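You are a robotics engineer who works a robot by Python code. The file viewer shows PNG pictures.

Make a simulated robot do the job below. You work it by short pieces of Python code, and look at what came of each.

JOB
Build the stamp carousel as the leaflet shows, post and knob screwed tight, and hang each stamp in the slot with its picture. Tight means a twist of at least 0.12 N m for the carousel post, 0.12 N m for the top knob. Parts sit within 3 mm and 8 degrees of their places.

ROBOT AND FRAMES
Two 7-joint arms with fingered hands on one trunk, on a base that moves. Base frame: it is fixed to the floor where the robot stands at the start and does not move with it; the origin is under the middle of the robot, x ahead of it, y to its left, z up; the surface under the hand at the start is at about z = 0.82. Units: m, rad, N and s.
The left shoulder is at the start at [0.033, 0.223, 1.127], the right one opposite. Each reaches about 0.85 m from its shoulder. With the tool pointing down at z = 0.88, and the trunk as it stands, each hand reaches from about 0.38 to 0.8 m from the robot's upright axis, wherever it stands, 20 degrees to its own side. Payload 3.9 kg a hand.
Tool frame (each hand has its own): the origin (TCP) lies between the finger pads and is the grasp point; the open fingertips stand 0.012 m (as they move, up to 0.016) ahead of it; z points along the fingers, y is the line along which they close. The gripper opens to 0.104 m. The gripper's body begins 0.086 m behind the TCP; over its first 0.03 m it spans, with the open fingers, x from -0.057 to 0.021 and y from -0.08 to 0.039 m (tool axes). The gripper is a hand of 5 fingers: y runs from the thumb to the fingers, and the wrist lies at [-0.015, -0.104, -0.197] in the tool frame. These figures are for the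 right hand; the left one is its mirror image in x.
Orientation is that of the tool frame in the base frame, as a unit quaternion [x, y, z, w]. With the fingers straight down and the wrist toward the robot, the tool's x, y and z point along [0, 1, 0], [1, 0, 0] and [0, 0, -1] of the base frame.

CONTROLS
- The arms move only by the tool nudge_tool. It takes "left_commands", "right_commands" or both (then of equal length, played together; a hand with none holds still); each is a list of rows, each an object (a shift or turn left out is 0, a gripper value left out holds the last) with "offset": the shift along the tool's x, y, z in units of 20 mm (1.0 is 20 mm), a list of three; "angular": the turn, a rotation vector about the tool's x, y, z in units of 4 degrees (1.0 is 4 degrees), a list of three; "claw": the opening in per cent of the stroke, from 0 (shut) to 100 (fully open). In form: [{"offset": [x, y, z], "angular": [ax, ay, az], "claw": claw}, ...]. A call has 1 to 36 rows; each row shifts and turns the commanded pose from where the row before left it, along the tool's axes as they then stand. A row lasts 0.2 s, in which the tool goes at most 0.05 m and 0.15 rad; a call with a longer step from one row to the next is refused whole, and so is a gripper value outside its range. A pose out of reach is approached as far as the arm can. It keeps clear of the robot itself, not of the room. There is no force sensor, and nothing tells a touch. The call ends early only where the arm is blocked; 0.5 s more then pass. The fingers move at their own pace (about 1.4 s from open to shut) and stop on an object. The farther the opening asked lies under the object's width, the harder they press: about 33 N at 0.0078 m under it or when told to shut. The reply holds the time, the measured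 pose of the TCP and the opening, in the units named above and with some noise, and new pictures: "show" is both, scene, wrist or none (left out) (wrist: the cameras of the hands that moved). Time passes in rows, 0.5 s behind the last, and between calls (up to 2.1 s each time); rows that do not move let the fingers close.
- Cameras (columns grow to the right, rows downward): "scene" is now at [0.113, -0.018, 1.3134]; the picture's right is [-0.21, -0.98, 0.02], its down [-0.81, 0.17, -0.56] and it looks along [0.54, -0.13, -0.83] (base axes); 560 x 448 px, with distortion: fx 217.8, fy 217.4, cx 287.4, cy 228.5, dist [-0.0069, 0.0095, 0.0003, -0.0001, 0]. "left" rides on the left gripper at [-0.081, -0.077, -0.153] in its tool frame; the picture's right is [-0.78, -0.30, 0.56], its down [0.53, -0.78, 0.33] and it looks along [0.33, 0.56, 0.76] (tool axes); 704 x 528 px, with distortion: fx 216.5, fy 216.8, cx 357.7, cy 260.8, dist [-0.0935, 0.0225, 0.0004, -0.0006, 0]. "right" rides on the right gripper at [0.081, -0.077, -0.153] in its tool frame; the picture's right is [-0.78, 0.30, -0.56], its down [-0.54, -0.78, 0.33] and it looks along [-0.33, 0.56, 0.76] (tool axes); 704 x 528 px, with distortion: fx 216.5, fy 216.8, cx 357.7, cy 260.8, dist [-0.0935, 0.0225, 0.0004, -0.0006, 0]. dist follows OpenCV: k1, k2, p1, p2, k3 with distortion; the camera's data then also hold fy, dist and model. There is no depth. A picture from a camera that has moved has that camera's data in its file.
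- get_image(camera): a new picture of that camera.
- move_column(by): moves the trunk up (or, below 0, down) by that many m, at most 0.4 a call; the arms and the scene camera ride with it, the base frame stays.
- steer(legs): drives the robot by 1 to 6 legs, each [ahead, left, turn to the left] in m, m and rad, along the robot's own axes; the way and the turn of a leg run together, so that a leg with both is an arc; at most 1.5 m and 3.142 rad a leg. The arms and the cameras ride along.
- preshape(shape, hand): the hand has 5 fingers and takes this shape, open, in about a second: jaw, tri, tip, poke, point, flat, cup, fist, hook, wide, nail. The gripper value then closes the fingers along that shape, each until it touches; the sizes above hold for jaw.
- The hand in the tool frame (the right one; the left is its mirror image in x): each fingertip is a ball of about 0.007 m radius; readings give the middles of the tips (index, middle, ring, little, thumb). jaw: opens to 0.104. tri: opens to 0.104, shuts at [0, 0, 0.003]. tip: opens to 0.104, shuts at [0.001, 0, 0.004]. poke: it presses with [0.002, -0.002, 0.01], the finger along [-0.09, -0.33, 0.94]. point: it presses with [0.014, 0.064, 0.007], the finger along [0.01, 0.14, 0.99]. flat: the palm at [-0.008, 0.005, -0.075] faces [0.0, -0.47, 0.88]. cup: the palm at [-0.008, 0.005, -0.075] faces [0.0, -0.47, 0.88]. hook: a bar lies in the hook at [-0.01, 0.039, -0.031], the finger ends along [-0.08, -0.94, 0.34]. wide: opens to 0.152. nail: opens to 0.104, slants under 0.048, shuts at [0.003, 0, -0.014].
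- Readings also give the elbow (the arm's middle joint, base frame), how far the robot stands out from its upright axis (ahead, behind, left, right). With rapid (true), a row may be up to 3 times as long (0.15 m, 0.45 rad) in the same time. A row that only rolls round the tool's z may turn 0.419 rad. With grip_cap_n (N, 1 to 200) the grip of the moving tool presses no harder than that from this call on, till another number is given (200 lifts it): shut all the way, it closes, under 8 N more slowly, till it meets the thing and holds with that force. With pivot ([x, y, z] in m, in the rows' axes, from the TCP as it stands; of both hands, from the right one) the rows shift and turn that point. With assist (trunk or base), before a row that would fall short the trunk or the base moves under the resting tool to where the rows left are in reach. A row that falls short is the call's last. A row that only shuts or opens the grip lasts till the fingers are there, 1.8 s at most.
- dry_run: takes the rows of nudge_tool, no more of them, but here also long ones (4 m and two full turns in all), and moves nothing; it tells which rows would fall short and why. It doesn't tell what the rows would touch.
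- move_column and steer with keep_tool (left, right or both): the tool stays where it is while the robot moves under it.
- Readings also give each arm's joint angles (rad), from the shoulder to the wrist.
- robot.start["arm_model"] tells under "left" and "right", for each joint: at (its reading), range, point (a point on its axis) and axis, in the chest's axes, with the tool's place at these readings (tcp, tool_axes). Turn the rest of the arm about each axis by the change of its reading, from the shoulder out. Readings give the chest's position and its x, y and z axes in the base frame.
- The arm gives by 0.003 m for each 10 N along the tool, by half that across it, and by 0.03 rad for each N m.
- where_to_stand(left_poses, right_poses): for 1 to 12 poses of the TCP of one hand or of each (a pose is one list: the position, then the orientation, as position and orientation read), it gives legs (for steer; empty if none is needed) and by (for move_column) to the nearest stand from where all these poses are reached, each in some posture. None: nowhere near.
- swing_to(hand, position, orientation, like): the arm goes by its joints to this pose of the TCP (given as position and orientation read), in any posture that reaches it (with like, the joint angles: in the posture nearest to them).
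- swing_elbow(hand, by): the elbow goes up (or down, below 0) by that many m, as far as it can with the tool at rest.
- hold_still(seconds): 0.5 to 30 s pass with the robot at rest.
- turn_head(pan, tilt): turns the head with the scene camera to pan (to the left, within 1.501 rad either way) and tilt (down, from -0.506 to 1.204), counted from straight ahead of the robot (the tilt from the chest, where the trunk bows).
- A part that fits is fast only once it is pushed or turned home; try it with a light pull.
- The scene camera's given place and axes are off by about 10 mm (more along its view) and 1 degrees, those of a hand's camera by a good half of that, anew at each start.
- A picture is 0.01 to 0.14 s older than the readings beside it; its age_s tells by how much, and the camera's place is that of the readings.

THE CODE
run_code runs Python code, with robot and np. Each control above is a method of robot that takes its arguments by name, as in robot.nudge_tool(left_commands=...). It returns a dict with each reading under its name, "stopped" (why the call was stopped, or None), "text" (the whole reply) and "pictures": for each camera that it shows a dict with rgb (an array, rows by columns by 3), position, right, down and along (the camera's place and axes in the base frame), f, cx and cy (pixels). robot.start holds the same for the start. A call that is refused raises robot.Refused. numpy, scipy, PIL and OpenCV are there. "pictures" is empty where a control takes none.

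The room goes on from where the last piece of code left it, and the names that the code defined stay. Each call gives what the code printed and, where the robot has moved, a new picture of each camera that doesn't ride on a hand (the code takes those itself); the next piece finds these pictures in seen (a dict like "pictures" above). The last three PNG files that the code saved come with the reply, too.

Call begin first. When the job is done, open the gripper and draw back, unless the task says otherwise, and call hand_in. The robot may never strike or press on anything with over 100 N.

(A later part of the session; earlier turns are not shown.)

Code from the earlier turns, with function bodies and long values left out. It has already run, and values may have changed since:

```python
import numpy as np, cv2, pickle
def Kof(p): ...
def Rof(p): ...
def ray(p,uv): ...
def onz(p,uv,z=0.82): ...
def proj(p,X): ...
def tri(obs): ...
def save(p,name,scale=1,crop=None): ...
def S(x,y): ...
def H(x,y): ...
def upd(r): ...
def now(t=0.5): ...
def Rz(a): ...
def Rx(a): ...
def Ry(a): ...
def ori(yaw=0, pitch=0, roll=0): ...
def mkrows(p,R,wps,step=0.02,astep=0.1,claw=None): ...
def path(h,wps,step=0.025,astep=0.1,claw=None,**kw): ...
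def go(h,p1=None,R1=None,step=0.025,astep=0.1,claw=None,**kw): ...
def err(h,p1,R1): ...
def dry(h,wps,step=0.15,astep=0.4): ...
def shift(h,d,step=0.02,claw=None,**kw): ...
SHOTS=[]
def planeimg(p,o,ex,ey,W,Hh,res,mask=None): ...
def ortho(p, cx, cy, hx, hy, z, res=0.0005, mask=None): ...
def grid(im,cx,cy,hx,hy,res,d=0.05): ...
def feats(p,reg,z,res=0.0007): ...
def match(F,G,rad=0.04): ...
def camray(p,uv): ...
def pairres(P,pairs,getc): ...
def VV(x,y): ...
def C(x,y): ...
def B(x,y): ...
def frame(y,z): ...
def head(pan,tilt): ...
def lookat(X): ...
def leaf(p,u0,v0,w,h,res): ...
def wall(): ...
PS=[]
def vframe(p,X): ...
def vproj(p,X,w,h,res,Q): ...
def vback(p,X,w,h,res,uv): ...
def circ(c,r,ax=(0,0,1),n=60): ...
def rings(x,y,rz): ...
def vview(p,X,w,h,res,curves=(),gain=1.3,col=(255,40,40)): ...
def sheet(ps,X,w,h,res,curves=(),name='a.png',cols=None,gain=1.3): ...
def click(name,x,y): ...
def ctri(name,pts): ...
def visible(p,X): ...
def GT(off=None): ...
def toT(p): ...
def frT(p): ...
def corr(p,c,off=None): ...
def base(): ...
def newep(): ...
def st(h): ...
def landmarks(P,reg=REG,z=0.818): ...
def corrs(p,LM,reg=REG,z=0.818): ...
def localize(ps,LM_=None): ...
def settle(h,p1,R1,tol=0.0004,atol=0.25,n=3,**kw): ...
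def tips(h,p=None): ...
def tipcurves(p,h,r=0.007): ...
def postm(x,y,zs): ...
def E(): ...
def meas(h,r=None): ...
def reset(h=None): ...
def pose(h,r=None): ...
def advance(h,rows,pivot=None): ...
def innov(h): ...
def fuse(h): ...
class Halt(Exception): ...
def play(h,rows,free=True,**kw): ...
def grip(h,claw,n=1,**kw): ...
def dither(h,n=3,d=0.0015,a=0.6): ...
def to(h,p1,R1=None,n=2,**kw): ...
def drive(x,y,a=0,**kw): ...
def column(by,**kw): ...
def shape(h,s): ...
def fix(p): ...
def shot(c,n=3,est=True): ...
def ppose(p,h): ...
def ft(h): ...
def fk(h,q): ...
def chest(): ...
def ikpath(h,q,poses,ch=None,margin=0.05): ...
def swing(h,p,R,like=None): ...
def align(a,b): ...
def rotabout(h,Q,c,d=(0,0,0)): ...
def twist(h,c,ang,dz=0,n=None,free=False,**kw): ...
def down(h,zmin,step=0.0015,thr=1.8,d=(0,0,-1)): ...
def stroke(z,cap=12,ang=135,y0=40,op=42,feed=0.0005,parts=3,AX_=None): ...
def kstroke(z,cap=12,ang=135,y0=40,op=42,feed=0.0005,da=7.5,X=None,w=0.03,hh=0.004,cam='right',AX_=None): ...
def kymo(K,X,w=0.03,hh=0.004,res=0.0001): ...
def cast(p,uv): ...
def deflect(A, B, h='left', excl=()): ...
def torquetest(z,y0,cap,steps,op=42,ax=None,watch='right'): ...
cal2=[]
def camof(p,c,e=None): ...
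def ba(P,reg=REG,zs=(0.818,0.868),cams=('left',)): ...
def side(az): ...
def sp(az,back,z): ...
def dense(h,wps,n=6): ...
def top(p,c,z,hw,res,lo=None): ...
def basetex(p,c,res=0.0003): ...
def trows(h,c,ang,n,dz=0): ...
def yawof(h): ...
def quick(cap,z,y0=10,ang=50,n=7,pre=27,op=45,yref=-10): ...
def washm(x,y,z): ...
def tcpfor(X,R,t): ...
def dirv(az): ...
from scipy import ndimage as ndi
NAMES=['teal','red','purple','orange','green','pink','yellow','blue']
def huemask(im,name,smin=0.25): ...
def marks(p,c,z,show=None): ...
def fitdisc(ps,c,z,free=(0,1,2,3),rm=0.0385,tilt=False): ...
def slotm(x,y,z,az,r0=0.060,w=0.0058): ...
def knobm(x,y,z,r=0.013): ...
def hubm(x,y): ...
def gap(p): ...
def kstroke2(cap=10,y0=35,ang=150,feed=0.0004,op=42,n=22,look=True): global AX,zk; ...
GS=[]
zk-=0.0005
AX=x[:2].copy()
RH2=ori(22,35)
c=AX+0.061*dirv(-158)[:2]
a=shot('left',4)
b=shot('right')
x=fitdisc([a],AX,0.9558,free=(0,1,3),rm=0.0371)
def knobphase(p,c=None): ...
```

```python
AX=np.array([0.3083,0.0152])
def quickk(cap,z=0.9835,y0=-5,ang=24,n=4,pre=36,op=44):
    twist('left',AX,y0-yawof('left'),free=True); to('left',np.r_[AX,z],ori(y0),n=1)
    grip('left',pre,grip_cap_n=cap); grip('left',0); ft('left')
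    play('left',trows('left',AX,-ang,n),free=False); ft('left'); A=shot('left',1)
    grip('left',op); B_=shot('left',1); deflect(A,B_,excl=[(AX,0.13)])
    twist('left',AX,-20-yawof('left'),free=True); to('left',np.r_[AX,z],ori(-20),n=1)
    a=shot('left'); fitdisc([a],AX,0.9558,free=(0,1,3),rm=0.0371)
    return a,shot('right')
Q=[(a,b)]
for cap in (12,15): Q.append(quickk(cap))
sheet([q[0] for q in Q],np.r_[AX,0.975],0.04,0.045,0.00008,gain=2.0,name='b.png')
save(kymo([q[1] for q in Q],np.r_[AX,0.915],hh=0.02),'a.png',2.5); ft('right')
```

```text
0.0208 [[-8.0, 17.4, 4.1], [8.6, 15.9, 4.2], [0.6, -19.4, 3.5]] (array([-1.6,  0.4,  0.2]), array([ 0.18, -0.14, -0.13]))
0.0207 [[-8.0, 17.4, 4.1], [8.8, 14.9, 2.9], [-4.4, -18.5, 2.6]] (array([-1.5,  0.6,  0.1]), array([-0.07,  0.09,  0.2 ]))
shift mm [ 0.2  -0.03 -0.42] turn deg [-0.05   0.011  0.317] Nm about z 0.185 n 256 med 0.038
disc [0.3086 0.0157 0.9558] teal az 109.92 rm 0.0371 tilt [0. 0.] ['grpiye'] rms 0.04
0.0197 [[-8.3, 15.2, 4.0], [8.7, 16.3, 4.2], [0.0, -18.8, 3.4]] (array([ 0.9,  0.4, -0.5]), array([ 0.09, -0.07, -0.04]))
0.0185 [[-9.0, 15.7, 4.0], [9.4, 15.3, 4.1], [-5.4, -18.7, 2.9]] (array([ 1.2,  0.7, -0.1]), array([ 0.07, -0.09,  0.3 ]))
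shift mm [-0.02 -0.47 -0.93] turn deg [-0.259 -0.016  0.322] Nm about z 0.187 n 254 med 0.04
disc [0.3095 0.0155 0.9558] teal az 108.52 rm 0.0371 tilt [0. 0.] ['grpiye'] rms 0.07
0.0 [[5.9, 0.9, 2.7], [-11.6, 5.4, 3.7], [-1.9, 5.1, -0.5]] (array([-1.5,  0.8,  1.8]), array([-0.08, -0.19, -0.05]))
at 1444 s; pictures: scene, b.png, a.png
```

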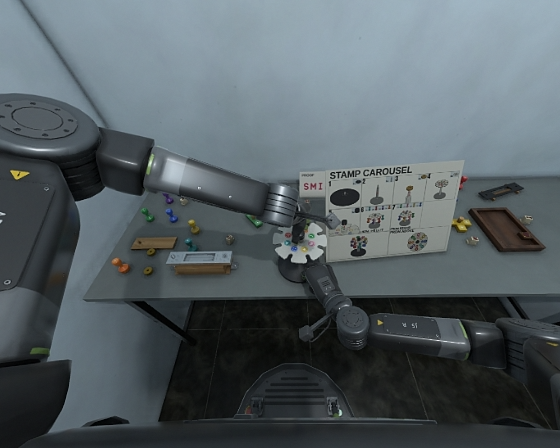

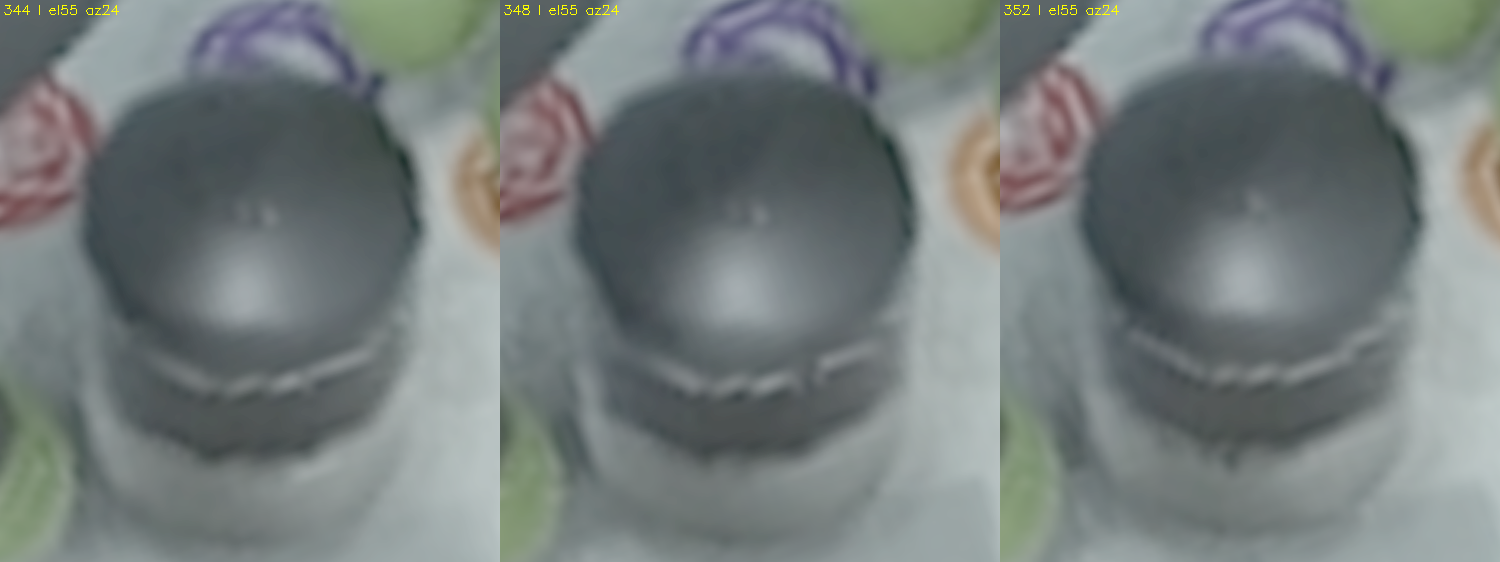

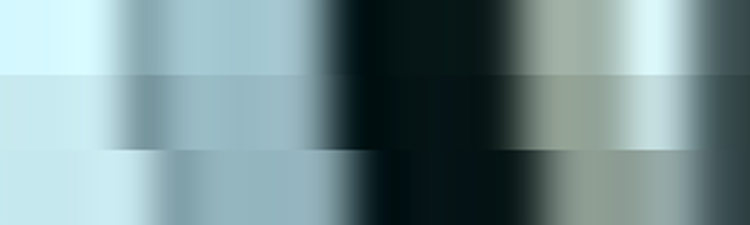

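```python
shift('left',(0,0,0.045),step=0.01)
shift('right',np.r_[0.012*dirv(-158)[:2],0.012],step=0.005,free=False); shift('right',0.04*dirv(-158),step=0.01); reset('right')
VR=((0.235,-0.105,0.862),ori(42,25))
go('right',(0.20,-0.06,0.865),ori(35,28)); to('right',*VR,n=3)
go('left',(0.38,0.25,1.02),ori(-30),claw=42)
T0=np.array([0.375,0.39])
to('left',np.r_[T0+[0,0.0],0.925],ori(-50),n=2); gl=[shot('left')]
to('left',np.r_[T0,0.915],ori(0),n=2); gl.append(shot('left'))
def stampm(x,y,z): return rings(x,y,[(0.008,z),(0.0118,z-0.004),(0.0118,z-0.016),(0.005,z-0.021),(0.005,z-0.038),(0.015,z-0.047),(0.015,z-0.057)])
sheet(gl+[cal2[7],cal2[8]],np.r_[T0,0.85],0.06,0.085,0.00014,stampm(*T0,0.877),gain=1.3,name='b.png')
sheet([SHOTS[263],SHOTS[264],cal2[7],cal2[8]],(0.462,0.404,0.85),0.05,0.08,0.00012,stampm(0.462,0.404,0.877),gain=1.3,name='c.png')
```

```text
at 1469 s; pictures: scene, b.png, c.png
```

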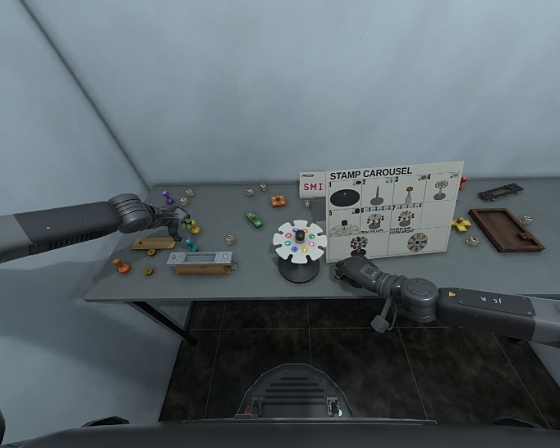

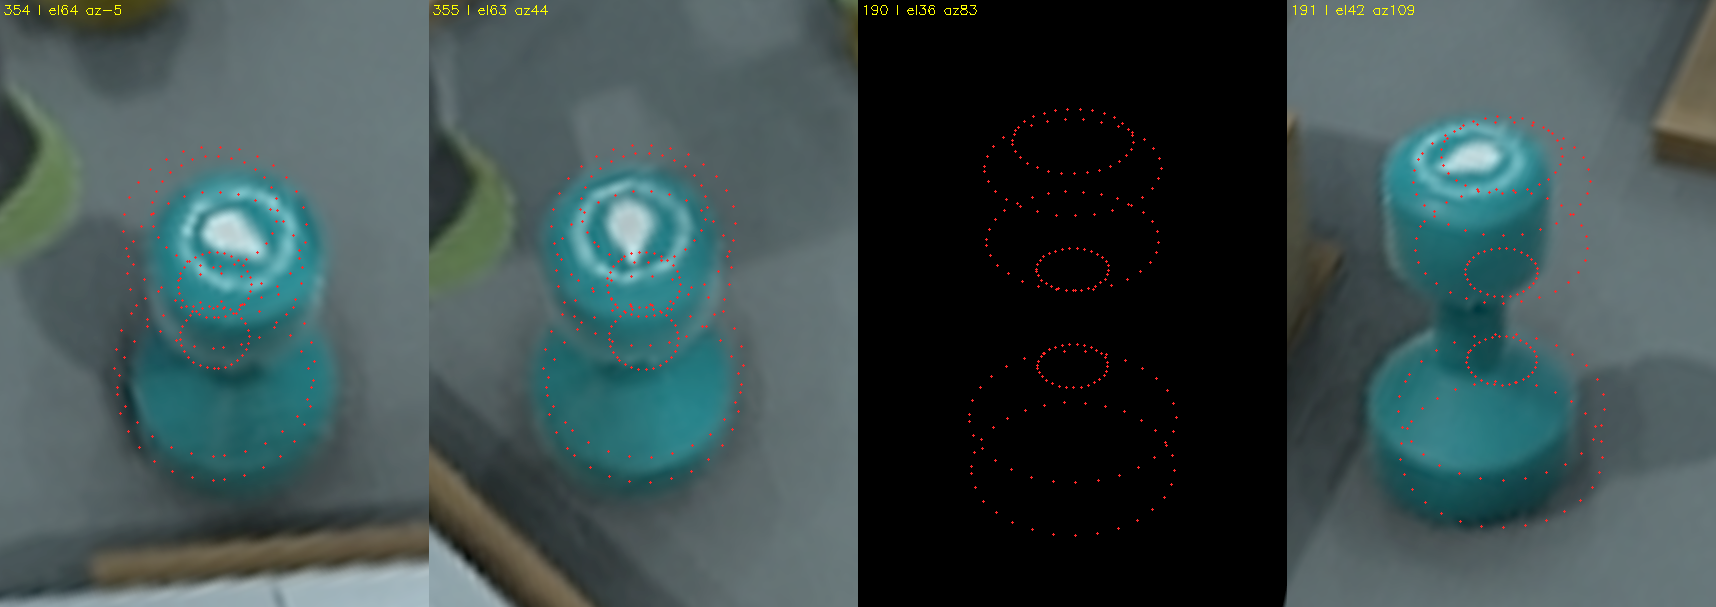

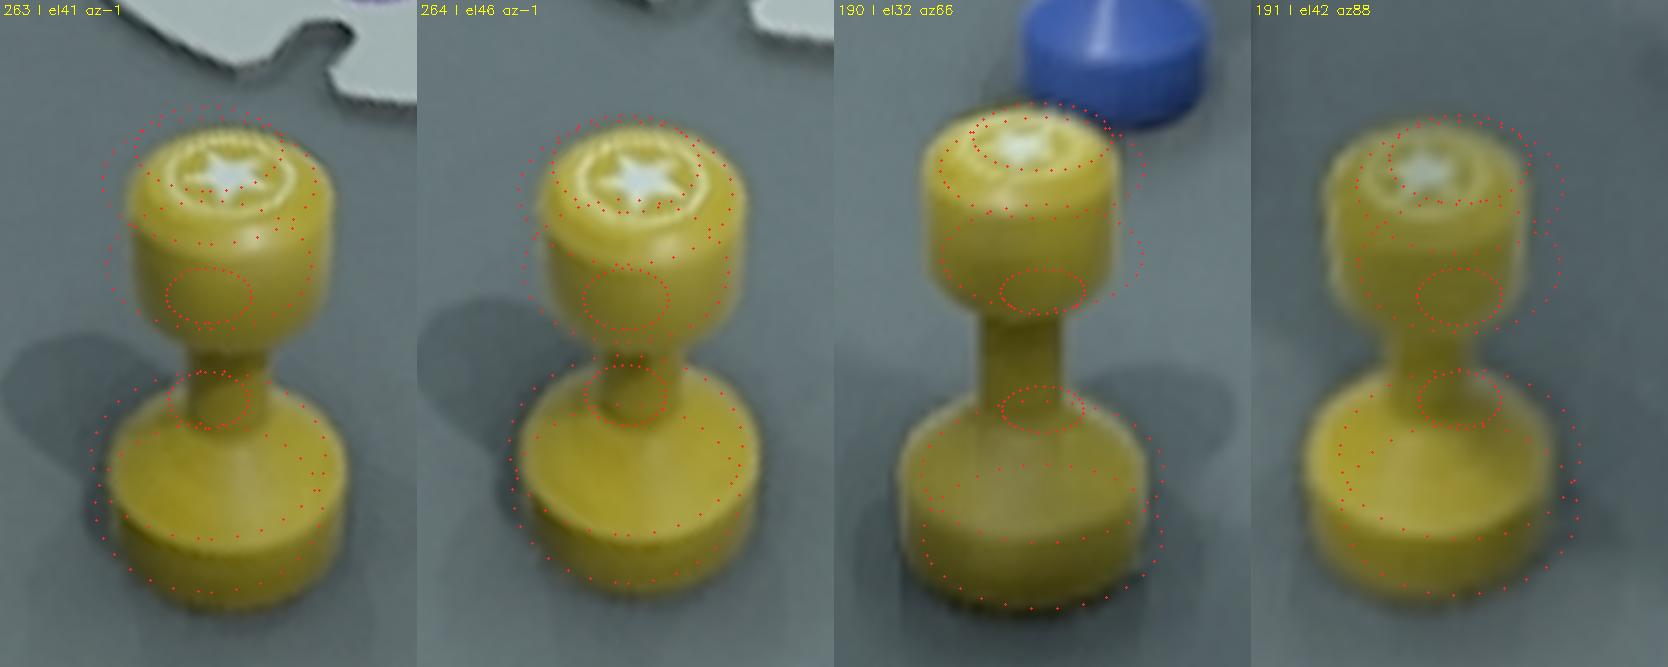

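```python
lib11=r'''
def ring(p,c,z,rad=0.008,r0=0.0073,dbg=False):
    res=0.0002; hw=rad+0.014; im=ortho(p,c[0],c[1],hw,hw,z,res)[0].astype(np.float32)
    w=im.min(2)/(im.max(2)+8)+0.3*np.log(im.mean(2)+10)
    n=int(0.011/res); yy,xx=np.mgrid[-n:n+1,-n:n+1]*res; r=np.hypot(xx,yy)
    a=np.exp(-((r-r0)/0.0007)**2); b=np.exp(-((r-r0-0.0019)/0.0007)**2)+0.6*np.exp(-((r-r0+0.0016)/0.0005)**2)
    k=(a/a.sum()-b/b.sum()).astype(np.float32); S=cv2.filter2D(w,-1,k)
    N=S.shape[0]; yy,xx=np.mgrid[:N,:N]*res-hw; S[np.hypot(xx,yy)>rad]=-9
    i,j=np.unravel_index(np.argmax(S),S.shape)
    di=0.5*(S[i-1,j]-S[i+1,j])/(S[i-1,j]-2*S[i,j]+S[i+1,j]); dj=0.5*(S[i,j-1]-S[i,j+1])/(S[i,j-1]-2*S[i,j]+S[i,j+1])
    X=np.array([c[0]+hw-(i+di)*res,c[1]+hw-(j+dj)*res,z]); return X,float(S[i,j])
def findstamp(ps,c,z=0.877,rad=0.008):
    o=[ring(p,c,z,rad) for p in ps]
    print('rings',[(x[:2].round(4).tolist(),round(s,3)) for x,s in o])
    if len(ps)>1: print('tri',tri([(p,proj(p,x)) for p,(x,s) in zip(ps,o)]))
    return np.mean([x for x,s in o],0)
'''
open('lib11.py','w').write(lib11); exec(lib11)
X=findstamp(gl+[cal2[8]],T0)
findstamp([SHOTS[263],SHOTS[264],cal2[7],cal2[8]],(0.459,0.402))
APP={'orange':(0.296,0.603),'purple':(0.633,0.563),'green':(0.529,0.612),'blue':(0.515,0.512)}
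for k,v in APP.items():
    ps=[p for p in PS+cal2 if visible(p,(v[0],v[1],0.877)) and np.linalg.norm(p['position']-(v[0],v[1],0.877))<0.36][:4]
    print(k); findstamp(ps,v,rad=0.02)
```

```text
rings [([0.3707, 0.3875], 0.16), ([0.3713, 0.3884], 0.144), ([0.3717, 0.3875], 0.098)]
tri (array([0.3713, 0.3879, 0.8767]), [0.55, 0.51, 0.3])
rings [([0.4513, 0.402], 0.063), ([0.4592, 0.4026], 0.085), ([0.4604, 0.4037], 0.12), ([0.4632, 0.3989], 0.05)]
tri (array([0.4612, 0.4028, 0.8741]), [5.23, 1.15, 3.07, 1.89])
orange
rings [([0.2945, 0.5964], 0.077), ([0.2961, 0.5956], 0.126)]
tri (array([0.2956, 0.5951, 0.8783]), [0.63, 0.89])
purple
rings []
green
rings [([0.525, 0.597], 0.08)]
blue
rings [([0.517, 0.5065], 0.116), ([0.5175, 0.5064], 0.135), ([0.5185, 0.5058], 0.116), ([0.5192, 0.5067], 0.19)]
tri (array([0.5185, 0.5072, 0.8756]), [0.39, 0.49, 0.14, 0.95])
at 1469 s; pictures: none, as the robot has not moved
```

```python
ZTOP=0.8767; ZD=0.9558; RS_=0.0597
def pick(h,c,yaw,op=36,z0=0.905,cap=6):
    R=ori(yaw); c=np.array(c,float)[:2]
    to(h,np.r_[c,z0],R,n=2,claw=op); X=findstamp([shot(h)],c,ZTOP); c=X[:2]
    to(h,np.r_[c,0.888],R,n=1,step=0.008); a=shot(h); X=findstamp([a],c,ZTOP,0.004); c=X[:2]
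    go(h,np.r_[c,ZTOP-0.005],R,step=0.005,free=False); print('innov',innov(h))
    grip(h,0,grip_cap_n=cap); ft(h)
    shift(h,(0,0,0.02),step=0.005); b=shot(h); ft(h)
    p,R=pose(h); X,s=ring(b,p,p[2]+0.005,0.006); print('in hand',(R.T@(X-p)*1000).round(1),round(s,3))
    sheet([a,b],np.r_[c,0.875],0.07,0.08,0.00016,stampm(*X),gain=1.3,name='c.png')
def look(h='left',z=None):
    a=shot(h); x=fitdisc([a],AX,ZD,free=(0,1,3),rm=0.0371); p,R=pose(h); X,s=ring(a,p,p[2]+0.005,0.006)
    return a,x,X
def approach(name,az,r=0.106):
    R=ori(az-180); P=np.r_[AX,0]+r*dirv(az)
    to('left',P+[0,0,1.04],R,n=0,step=0.02); to('left',P+[0,0,0.977],R,n=2,step=0.012)
def report(name):
    a,x,X=look(); b=shot('right'); az=np.degrees(x[3])-45*NAMES.index(name); d=X-x[:3]
    print(name,'slot az %.1f'%(az%360),'radial %.1f tangential %.1f'%(d@dirv(az)*1000,d@dirv(az+90)*1000)); ft('left')
    c=(X+x[:3])/2; c[2]=0.955
    save(np.hstack([vview(a,c,0.15,0.12,0.00017,slotm(*x[:3],np.degrees(x[3]))+stampm(*X)[:2],1.2),vview(b,c,0.15,0.12,0.00017,stampm(*X)+[circ(x[:3],0.078,n=200)],1.5)]),'a.png')
    return x,X,az
pick('left',(0.3712,0.388),-60)
go('left',np.r_[pose('left')[0][:2],1.04],step=0.02)
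AX=np.array([0.3092,0.0155]); approach('teal',108.5); x,X,az=report('teal')
```

```text
rings [([0.3723, 0.3871], 0.172)]
rings [([0.3723, 0.3878], 0.177)]
innov (array([ 1.1,  0.5, -0.8]), array([-0.15,  0.06, -0.06]))
0.0153 [[-9.1, 15.5, 4.4], [7.8, 14.4, 4.2], [0.4, -16.1, 3.0]] (array([ 1. ,  0.7, -0.4]), array([-0.15,  0.06,  0.06]))
0.0145 [[-9.6, 14.1, 4.1], [8.0, 13.6, 4.5], [0.4, -16.1, 3.0]] (array([ 0.9,  0.2, -0.6]), array([-0.15,  0.06, -0.06]))
in hand [ 0.1  1.4 -5. ] 0.15
disc [0.3092 0.0152 0.9558] teal az 108.20 rm 0.0371 tilt [0. 0.] ['piyebl'] rms 0.14
teal slot az 108.2 radial 104.1 tangential -0.0
0.0146 [[-9.6, 14.1, 4.1], [9.0, 14.0, 4.1], [0.4, -16.1, 3.0]] (array([-0.2, -0.6,  1.4]), array([ 0.11, -0.32,  0.08]))
at 1494 s; pictures: scene, c.png, a.png
```

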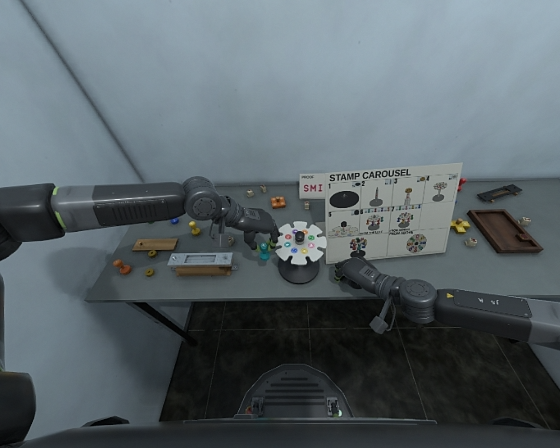

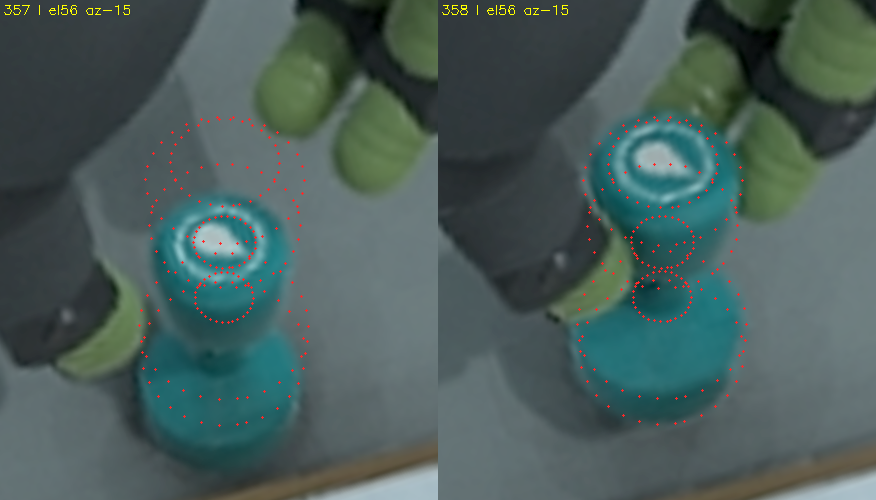

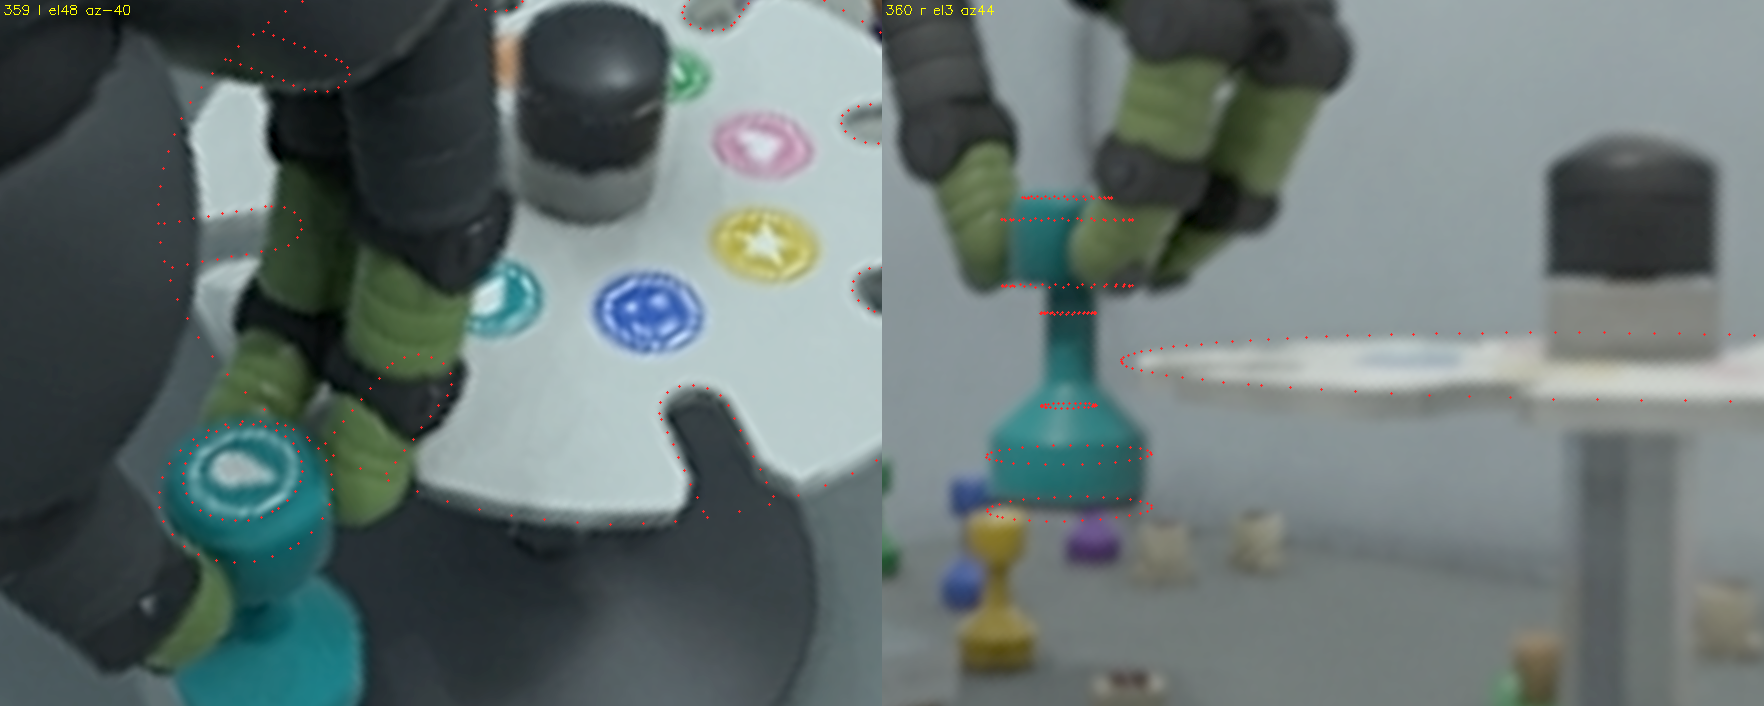

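```python
def slide(x,X,az,r,dz=0,step=0.004):
    d=np.r_[x[:2]+r*dirv(az)[:2]-X[:2],dz]; shift('left',d,step=step,free=False)
shift('left',(0,0,-0.0075),step=0.004,free=False)
slide(x,X,az,0.074); x,X,az=report('teal')
```

```text
disc [0.3089 0.0148 0.9558] teal az 108.22 rm 0.0371 tilt [0. 0.] ['piyebl'] rms 0.13
teal slot az 108.2 radial 74.9 tangential 0.2
0.0137 [[-9.6, 14.1, 4.1], [9.0, 14.0, 4.1], [0.4, -16.1, 3.0]] (array([0.3, 0.1, 1.1]), array([ 0.18, -0.18,  0.08]))
at 1497 s; pictures: scene, a.png
```

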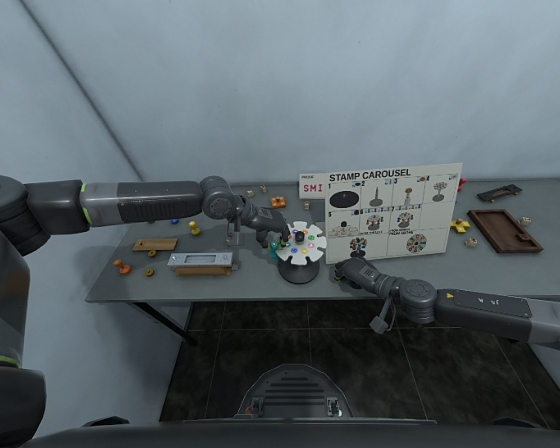

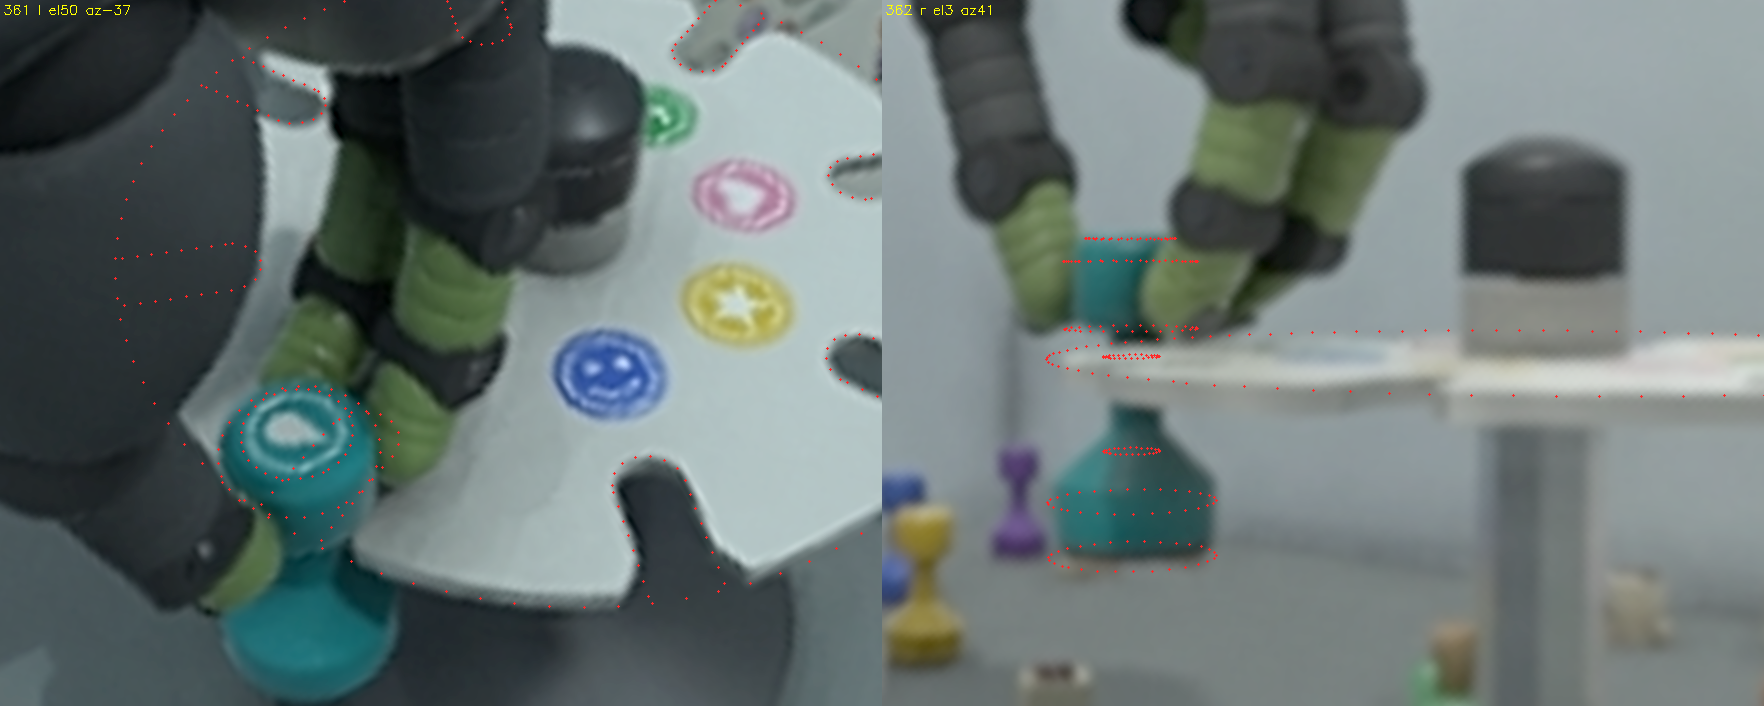

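```python
slide(x,X,az,RS_,step=0.003); x,X,az=report('teal'); AX=x[:2].copy(); b0=SHOTS[-1]
twist('left',AX,10,n=4); x,X,az=report('teal')
save(kymo([b0,SHOTS[-1]],np.r_[AX,0.90],hh=0.02),'b.png',2)
```

```text
disc [0.31   0.0141 0.9558] teal az 108.06 rm 0.0371 tilt [0. 0.] ['piyebl'] rms 0.12
teal slot az 108.1 radial 61.2 tangential 0.2
0.0142 [[-9.6, 14.1, 4.1], [9.0, 14.0, 4.1], [0.3, -16.6, 3.0]] (array([ 0.7,  0.8, -0.2]), array([ 0.07, -0.22,  0.08]))
disc [0.3092 0.0151 0.9558] teal az 116.94 rm 0.0371 tilt [0. 0.] ['piyebl'] rms 0.12
teal slot az 116.9 radial 60.0 tangential 1.2
0.0142 [[-7.7, 15.4, 4.3], [9.0, 14.0, 4.1], [0.3, -16.6, 3.0]] (array([-0.3,  0.2,  1. ]), array([ 0.15, -0.06, -0.17]))
at 1499 s; pictures: scene, a.png, b.png
```

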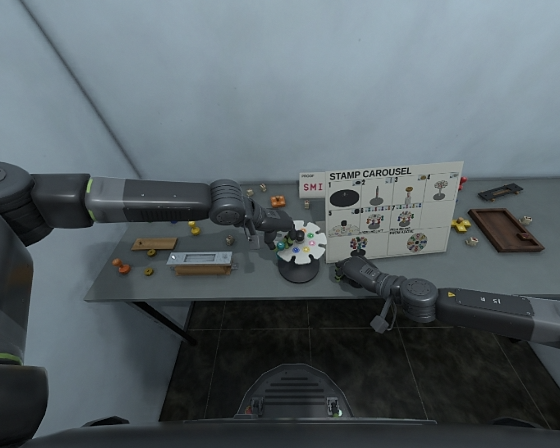

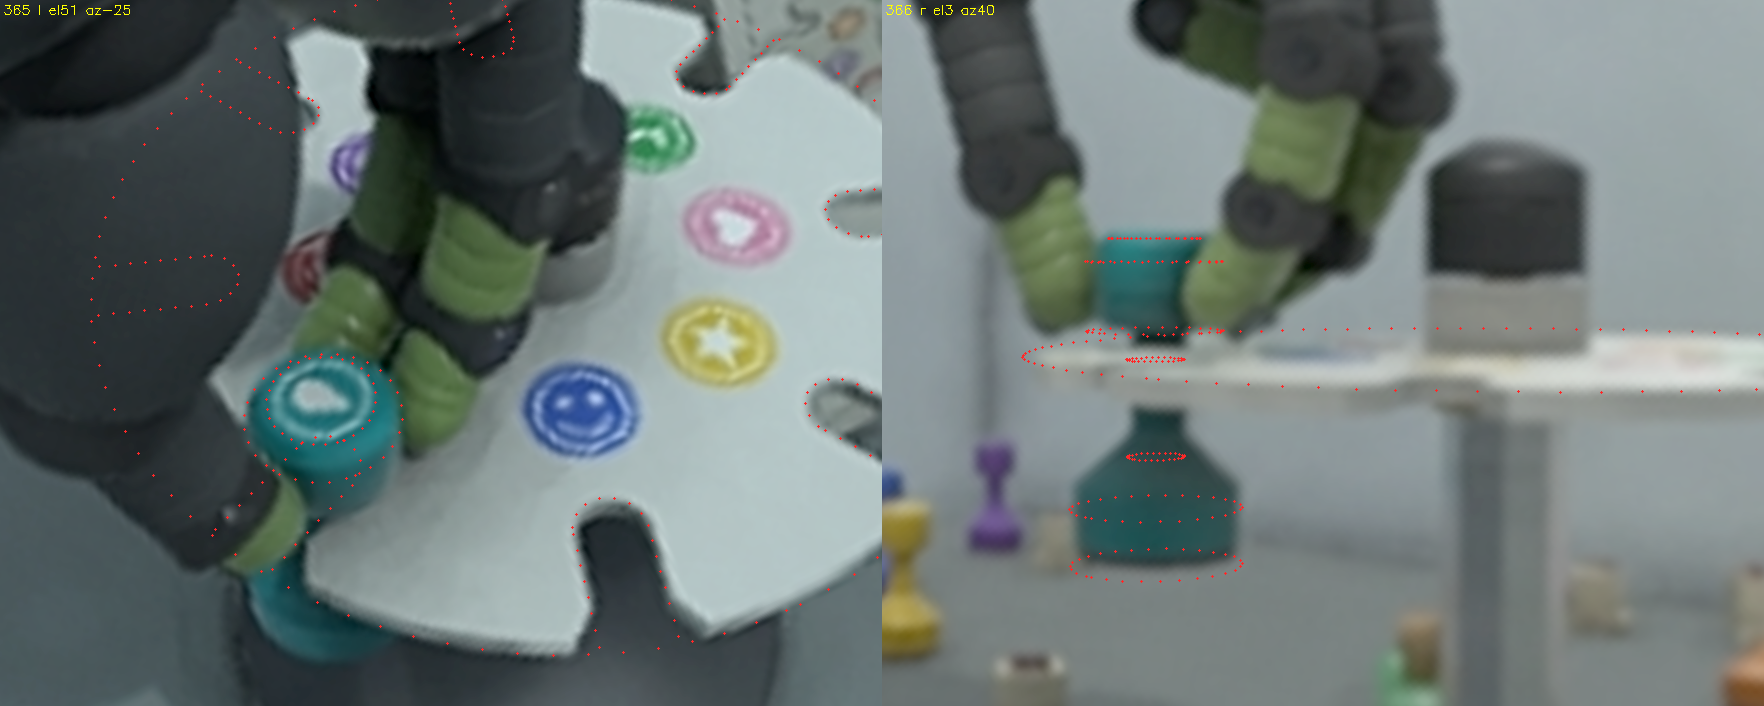

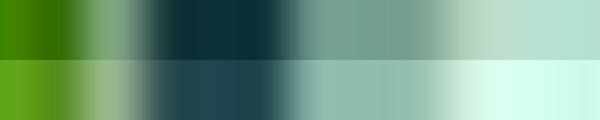

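```python
import inspect
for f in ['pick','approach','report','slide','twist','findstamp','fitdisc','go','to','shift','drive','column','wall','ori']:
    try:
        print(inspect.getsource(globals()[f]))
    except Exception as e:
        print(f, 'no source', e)
print(st('left')); print(st('right')); print(base())
```

```text
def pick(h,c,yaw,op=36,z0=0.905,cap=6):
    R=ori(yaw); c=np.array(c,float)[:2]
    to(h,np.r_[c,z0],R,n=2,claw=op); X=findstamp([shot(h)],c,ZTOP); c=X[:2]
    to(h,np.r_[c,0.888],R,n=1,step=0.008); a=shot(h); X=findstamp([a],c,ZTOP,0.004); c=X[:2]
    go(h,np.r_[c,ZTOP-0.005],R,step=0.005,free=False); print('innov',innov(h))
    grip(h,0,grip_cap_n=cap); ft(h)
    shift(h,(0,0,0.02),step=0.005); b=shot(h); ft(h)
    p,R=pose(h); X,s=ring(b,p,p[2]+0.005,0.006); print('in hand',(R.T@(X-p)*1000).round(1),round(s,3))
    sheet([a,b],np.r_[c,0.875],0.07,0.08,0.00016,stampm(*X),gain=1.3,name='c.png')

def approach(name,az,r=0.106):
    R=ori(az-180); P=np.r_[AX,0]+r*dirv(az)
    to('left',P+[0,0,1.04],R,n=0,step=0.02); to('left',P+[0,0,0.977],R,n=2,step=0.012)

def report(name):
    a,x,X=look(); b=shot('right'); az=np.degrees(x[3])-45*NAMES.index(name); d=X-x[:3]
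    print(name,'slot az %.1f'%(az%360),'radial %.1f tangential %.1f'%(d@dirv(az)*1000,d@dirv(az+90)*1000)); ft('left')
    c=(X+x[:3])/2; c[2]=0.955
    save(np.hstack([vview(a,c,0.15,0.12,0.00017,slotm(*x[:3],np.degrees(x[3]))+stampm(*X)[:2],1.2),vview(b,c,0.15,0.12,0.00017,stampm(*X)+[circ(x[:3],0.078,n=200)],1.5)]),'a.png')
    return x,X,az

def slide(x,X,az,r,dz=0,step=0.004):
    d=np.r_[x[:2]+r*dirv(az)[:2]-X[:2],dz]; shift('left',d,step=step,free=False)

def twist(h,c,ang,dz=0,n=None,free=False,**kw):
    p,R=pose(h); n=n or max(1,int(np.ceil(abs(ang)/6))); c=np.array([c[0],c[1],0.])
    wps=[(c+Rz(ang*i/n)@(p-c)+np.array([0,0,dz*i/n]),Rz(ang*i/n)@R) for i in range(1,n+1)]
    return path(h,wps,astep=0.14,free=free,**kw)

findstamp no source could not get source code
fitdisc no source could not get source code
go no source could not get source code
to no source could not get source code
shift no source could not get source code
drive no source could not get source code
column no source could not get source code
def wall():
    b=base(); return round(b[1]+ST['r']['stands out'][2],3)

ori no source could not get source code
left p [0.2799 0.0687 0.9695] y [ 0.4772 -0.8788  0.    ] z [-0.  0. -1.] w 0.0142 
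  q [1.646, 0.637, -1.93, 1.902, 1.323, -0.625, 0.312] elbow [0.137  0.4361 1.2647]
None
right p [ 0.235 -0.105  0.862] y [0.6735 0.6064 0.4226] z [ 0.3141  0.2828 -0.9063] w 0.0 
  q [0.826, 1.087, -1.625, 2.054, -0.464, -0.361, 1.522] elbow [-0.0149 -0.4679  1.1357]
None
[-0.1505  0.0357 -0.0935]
at 1499 s; pictures: none, as the robot has not moved
```

```python
p,R=pose('left')
wps=[(np.r_[AX,0]+Rz(a)@(p-np.r_[AX,0]),Rz(a)@R) for a in range(9,64,9)]
print(dry('left',wps))
print(yawof('left'))
```

```text
every row is in reach
left fingertips at the last pose, as now bent (base frame): [[0.248, -0.082, 0.966], [0.253, -0.065, 0.966], [0.241, -0.045, 1.033], [0.242, -0.034, 1.038], [0.22, -0.064, 0.967]]
-61.499999999999915
at 1499 s; pictures: scene
```

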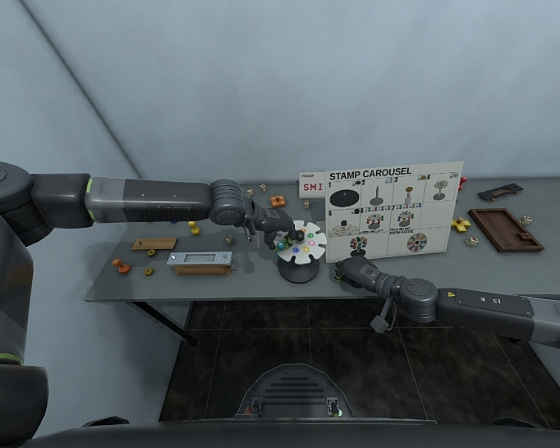

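```python
twist('left',AX,30); print(innov('left')); x,X,az=report('teal'); print(x[:4],X)
```

```text
(array([ 0. , -0.5,  1.3]), array([ 0.14, -0.18,  0.02]))
disc [0.3086 0.0158 0.9558] teal az 147.87 rm 0.0371 tilt [0. 0.] ['piyebl'] rms 0.15
teal slot az 147.9 radial 59.3 tangential 1.5
0.0142 [[-7.7, 15.4, 4.3], [9.0, 14.0, 4.1], [0.3, -16.6, 3.0]] (array([ 0. , -0.5,  1.3]), array([ 0.14, -0.18,  0.02]))
[0.3086 0.0158 0.9558 2.5808] [0.2576 0.0461 0.9745]
at 1501 s; pictures: scene, a.png
```

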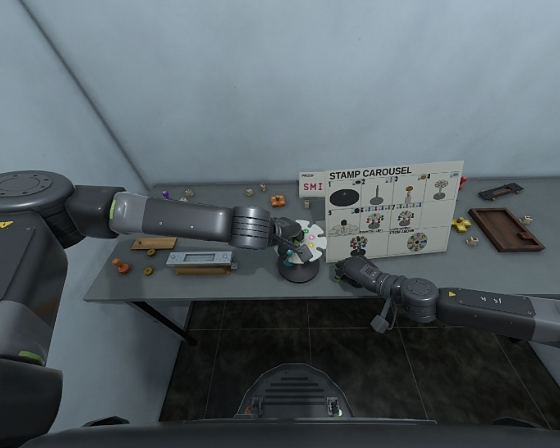

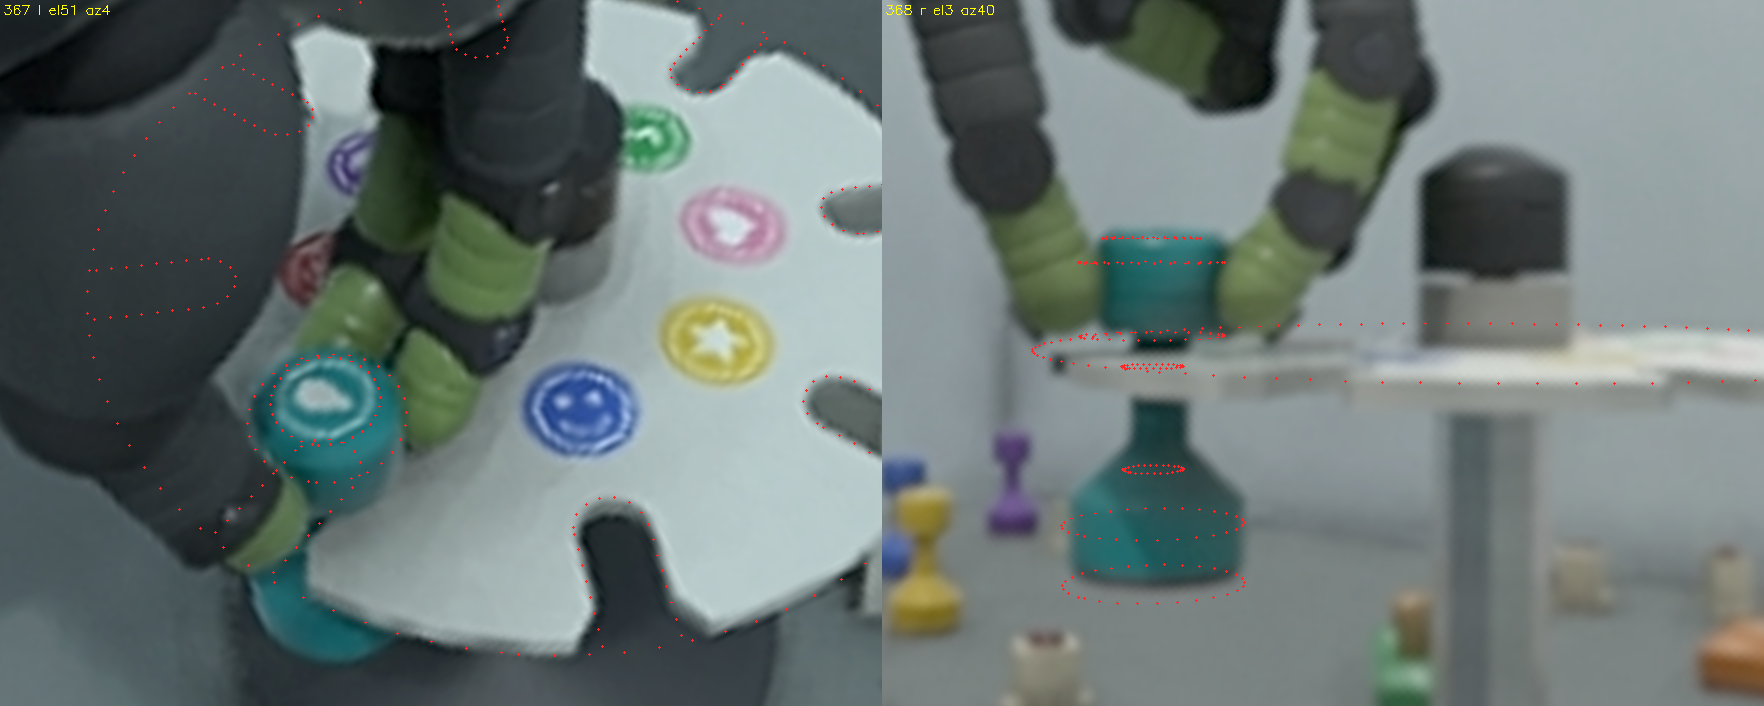

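```python
AX=np.array([0.3090,0.0152])
twist('left',AX,32); print(innov('left')); x,X,az=report('teal'); print(x[:4],X)
```

```text
(array([ 0.1, -0.1, -0.5]), array([-0.09,  0.07, -0.26]))
disc [0.3104 0.0162 0.9558] teal az -179.87 rm 0.0371 tilt [0. 0.] ['piyebl'] rms 0.07
teal slot az 180.1 radial 60.8 tangential 1.0
0.0139 [[-8.4, 14.0, 3.0], [9.0, 14.0, 4.1], [0.1, -17.4, 4.1]] (array([ 0.1, -0.1, -0.5]), array([-0.09,  0.07, -0.26]))
[ 0.3104  0.0162  0.9558 -3.1393] [0.2496 0.0151 0.9745]
at 1503 s; pictures: scene, a.png
```

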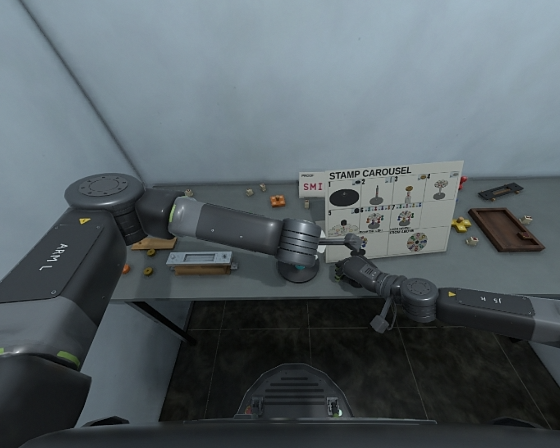

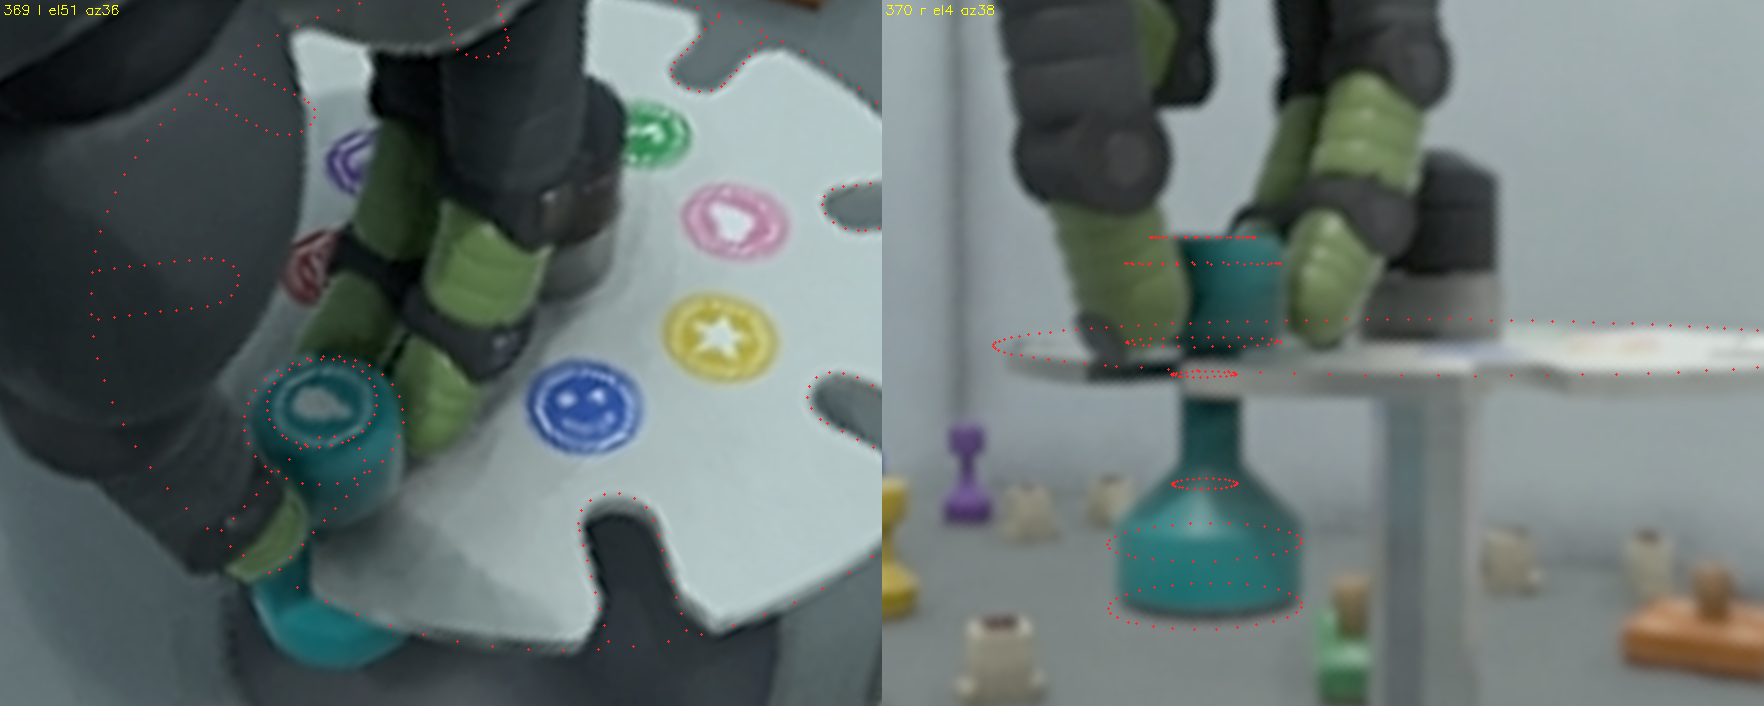

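```python
slide(x,X,az,RS_,dz=-0.001)
x,X,az=report('teal')
grip('left',27); ft('left')
a=shot('left'); b=shot('right')
shift('left',(0,0,0.03),step=0.006,free=False)
c=shot('left'); d=shot('right')
x=fitdisc([c],AX,ZD,free=(0,1,3),rm=0.0371)
X,s=ring(c,np.r_[x[:2],0]+0.06*dirv(np.degrees(x[3])),0.9723,0.006)
print(X,s,np.linalg.norm(X[:2]-x[:2]), (X-x[:3])@dirv(np.degrees(x[3])+90))
sheet([a,b,c,d],np.r_[X[:2]+[0.02,0],0.955],0.13,0.10,0.00017,stampm(*X)[:2],name='b.png',cols=2,gain=1.3)
```

```text
disc [0.3104 0.0161 0.9558] teal az -179.98 rm 0.0371 tilt [0. 0.] ['piyebl'] rms 0.12
teal slot az 180.0 radial 59.4 tangential -0.4
0.015 [[-9.4, 14.4, 3.8], [9.0, 14.0, 4.1], [1.1, -16.9, 1.8]] (array([-1.3, -1.3, -0.5]), array([ 0.16,  0.03, -0.01]))
0.0255 [[-9.4, 20.9, 3.4], [8.6, 21.1, 3.6], [1.2, -22.2, 4.3]] (array([-1.6, -1.5, -0.5]), array([ 0.  , -0.  , -0.01]))
disc [0.3096 0.0162 0.9558] teal az -179.72 rm 0.0371 tilt [0. 0.] ['piyebl'] rms 0.07
[0.2539 0.0187 0.9723] 0.07109379023313522 0.05577894562361285 -0.002737672920804451
at 1507 s; pictures: scene, a.png, b.png
```

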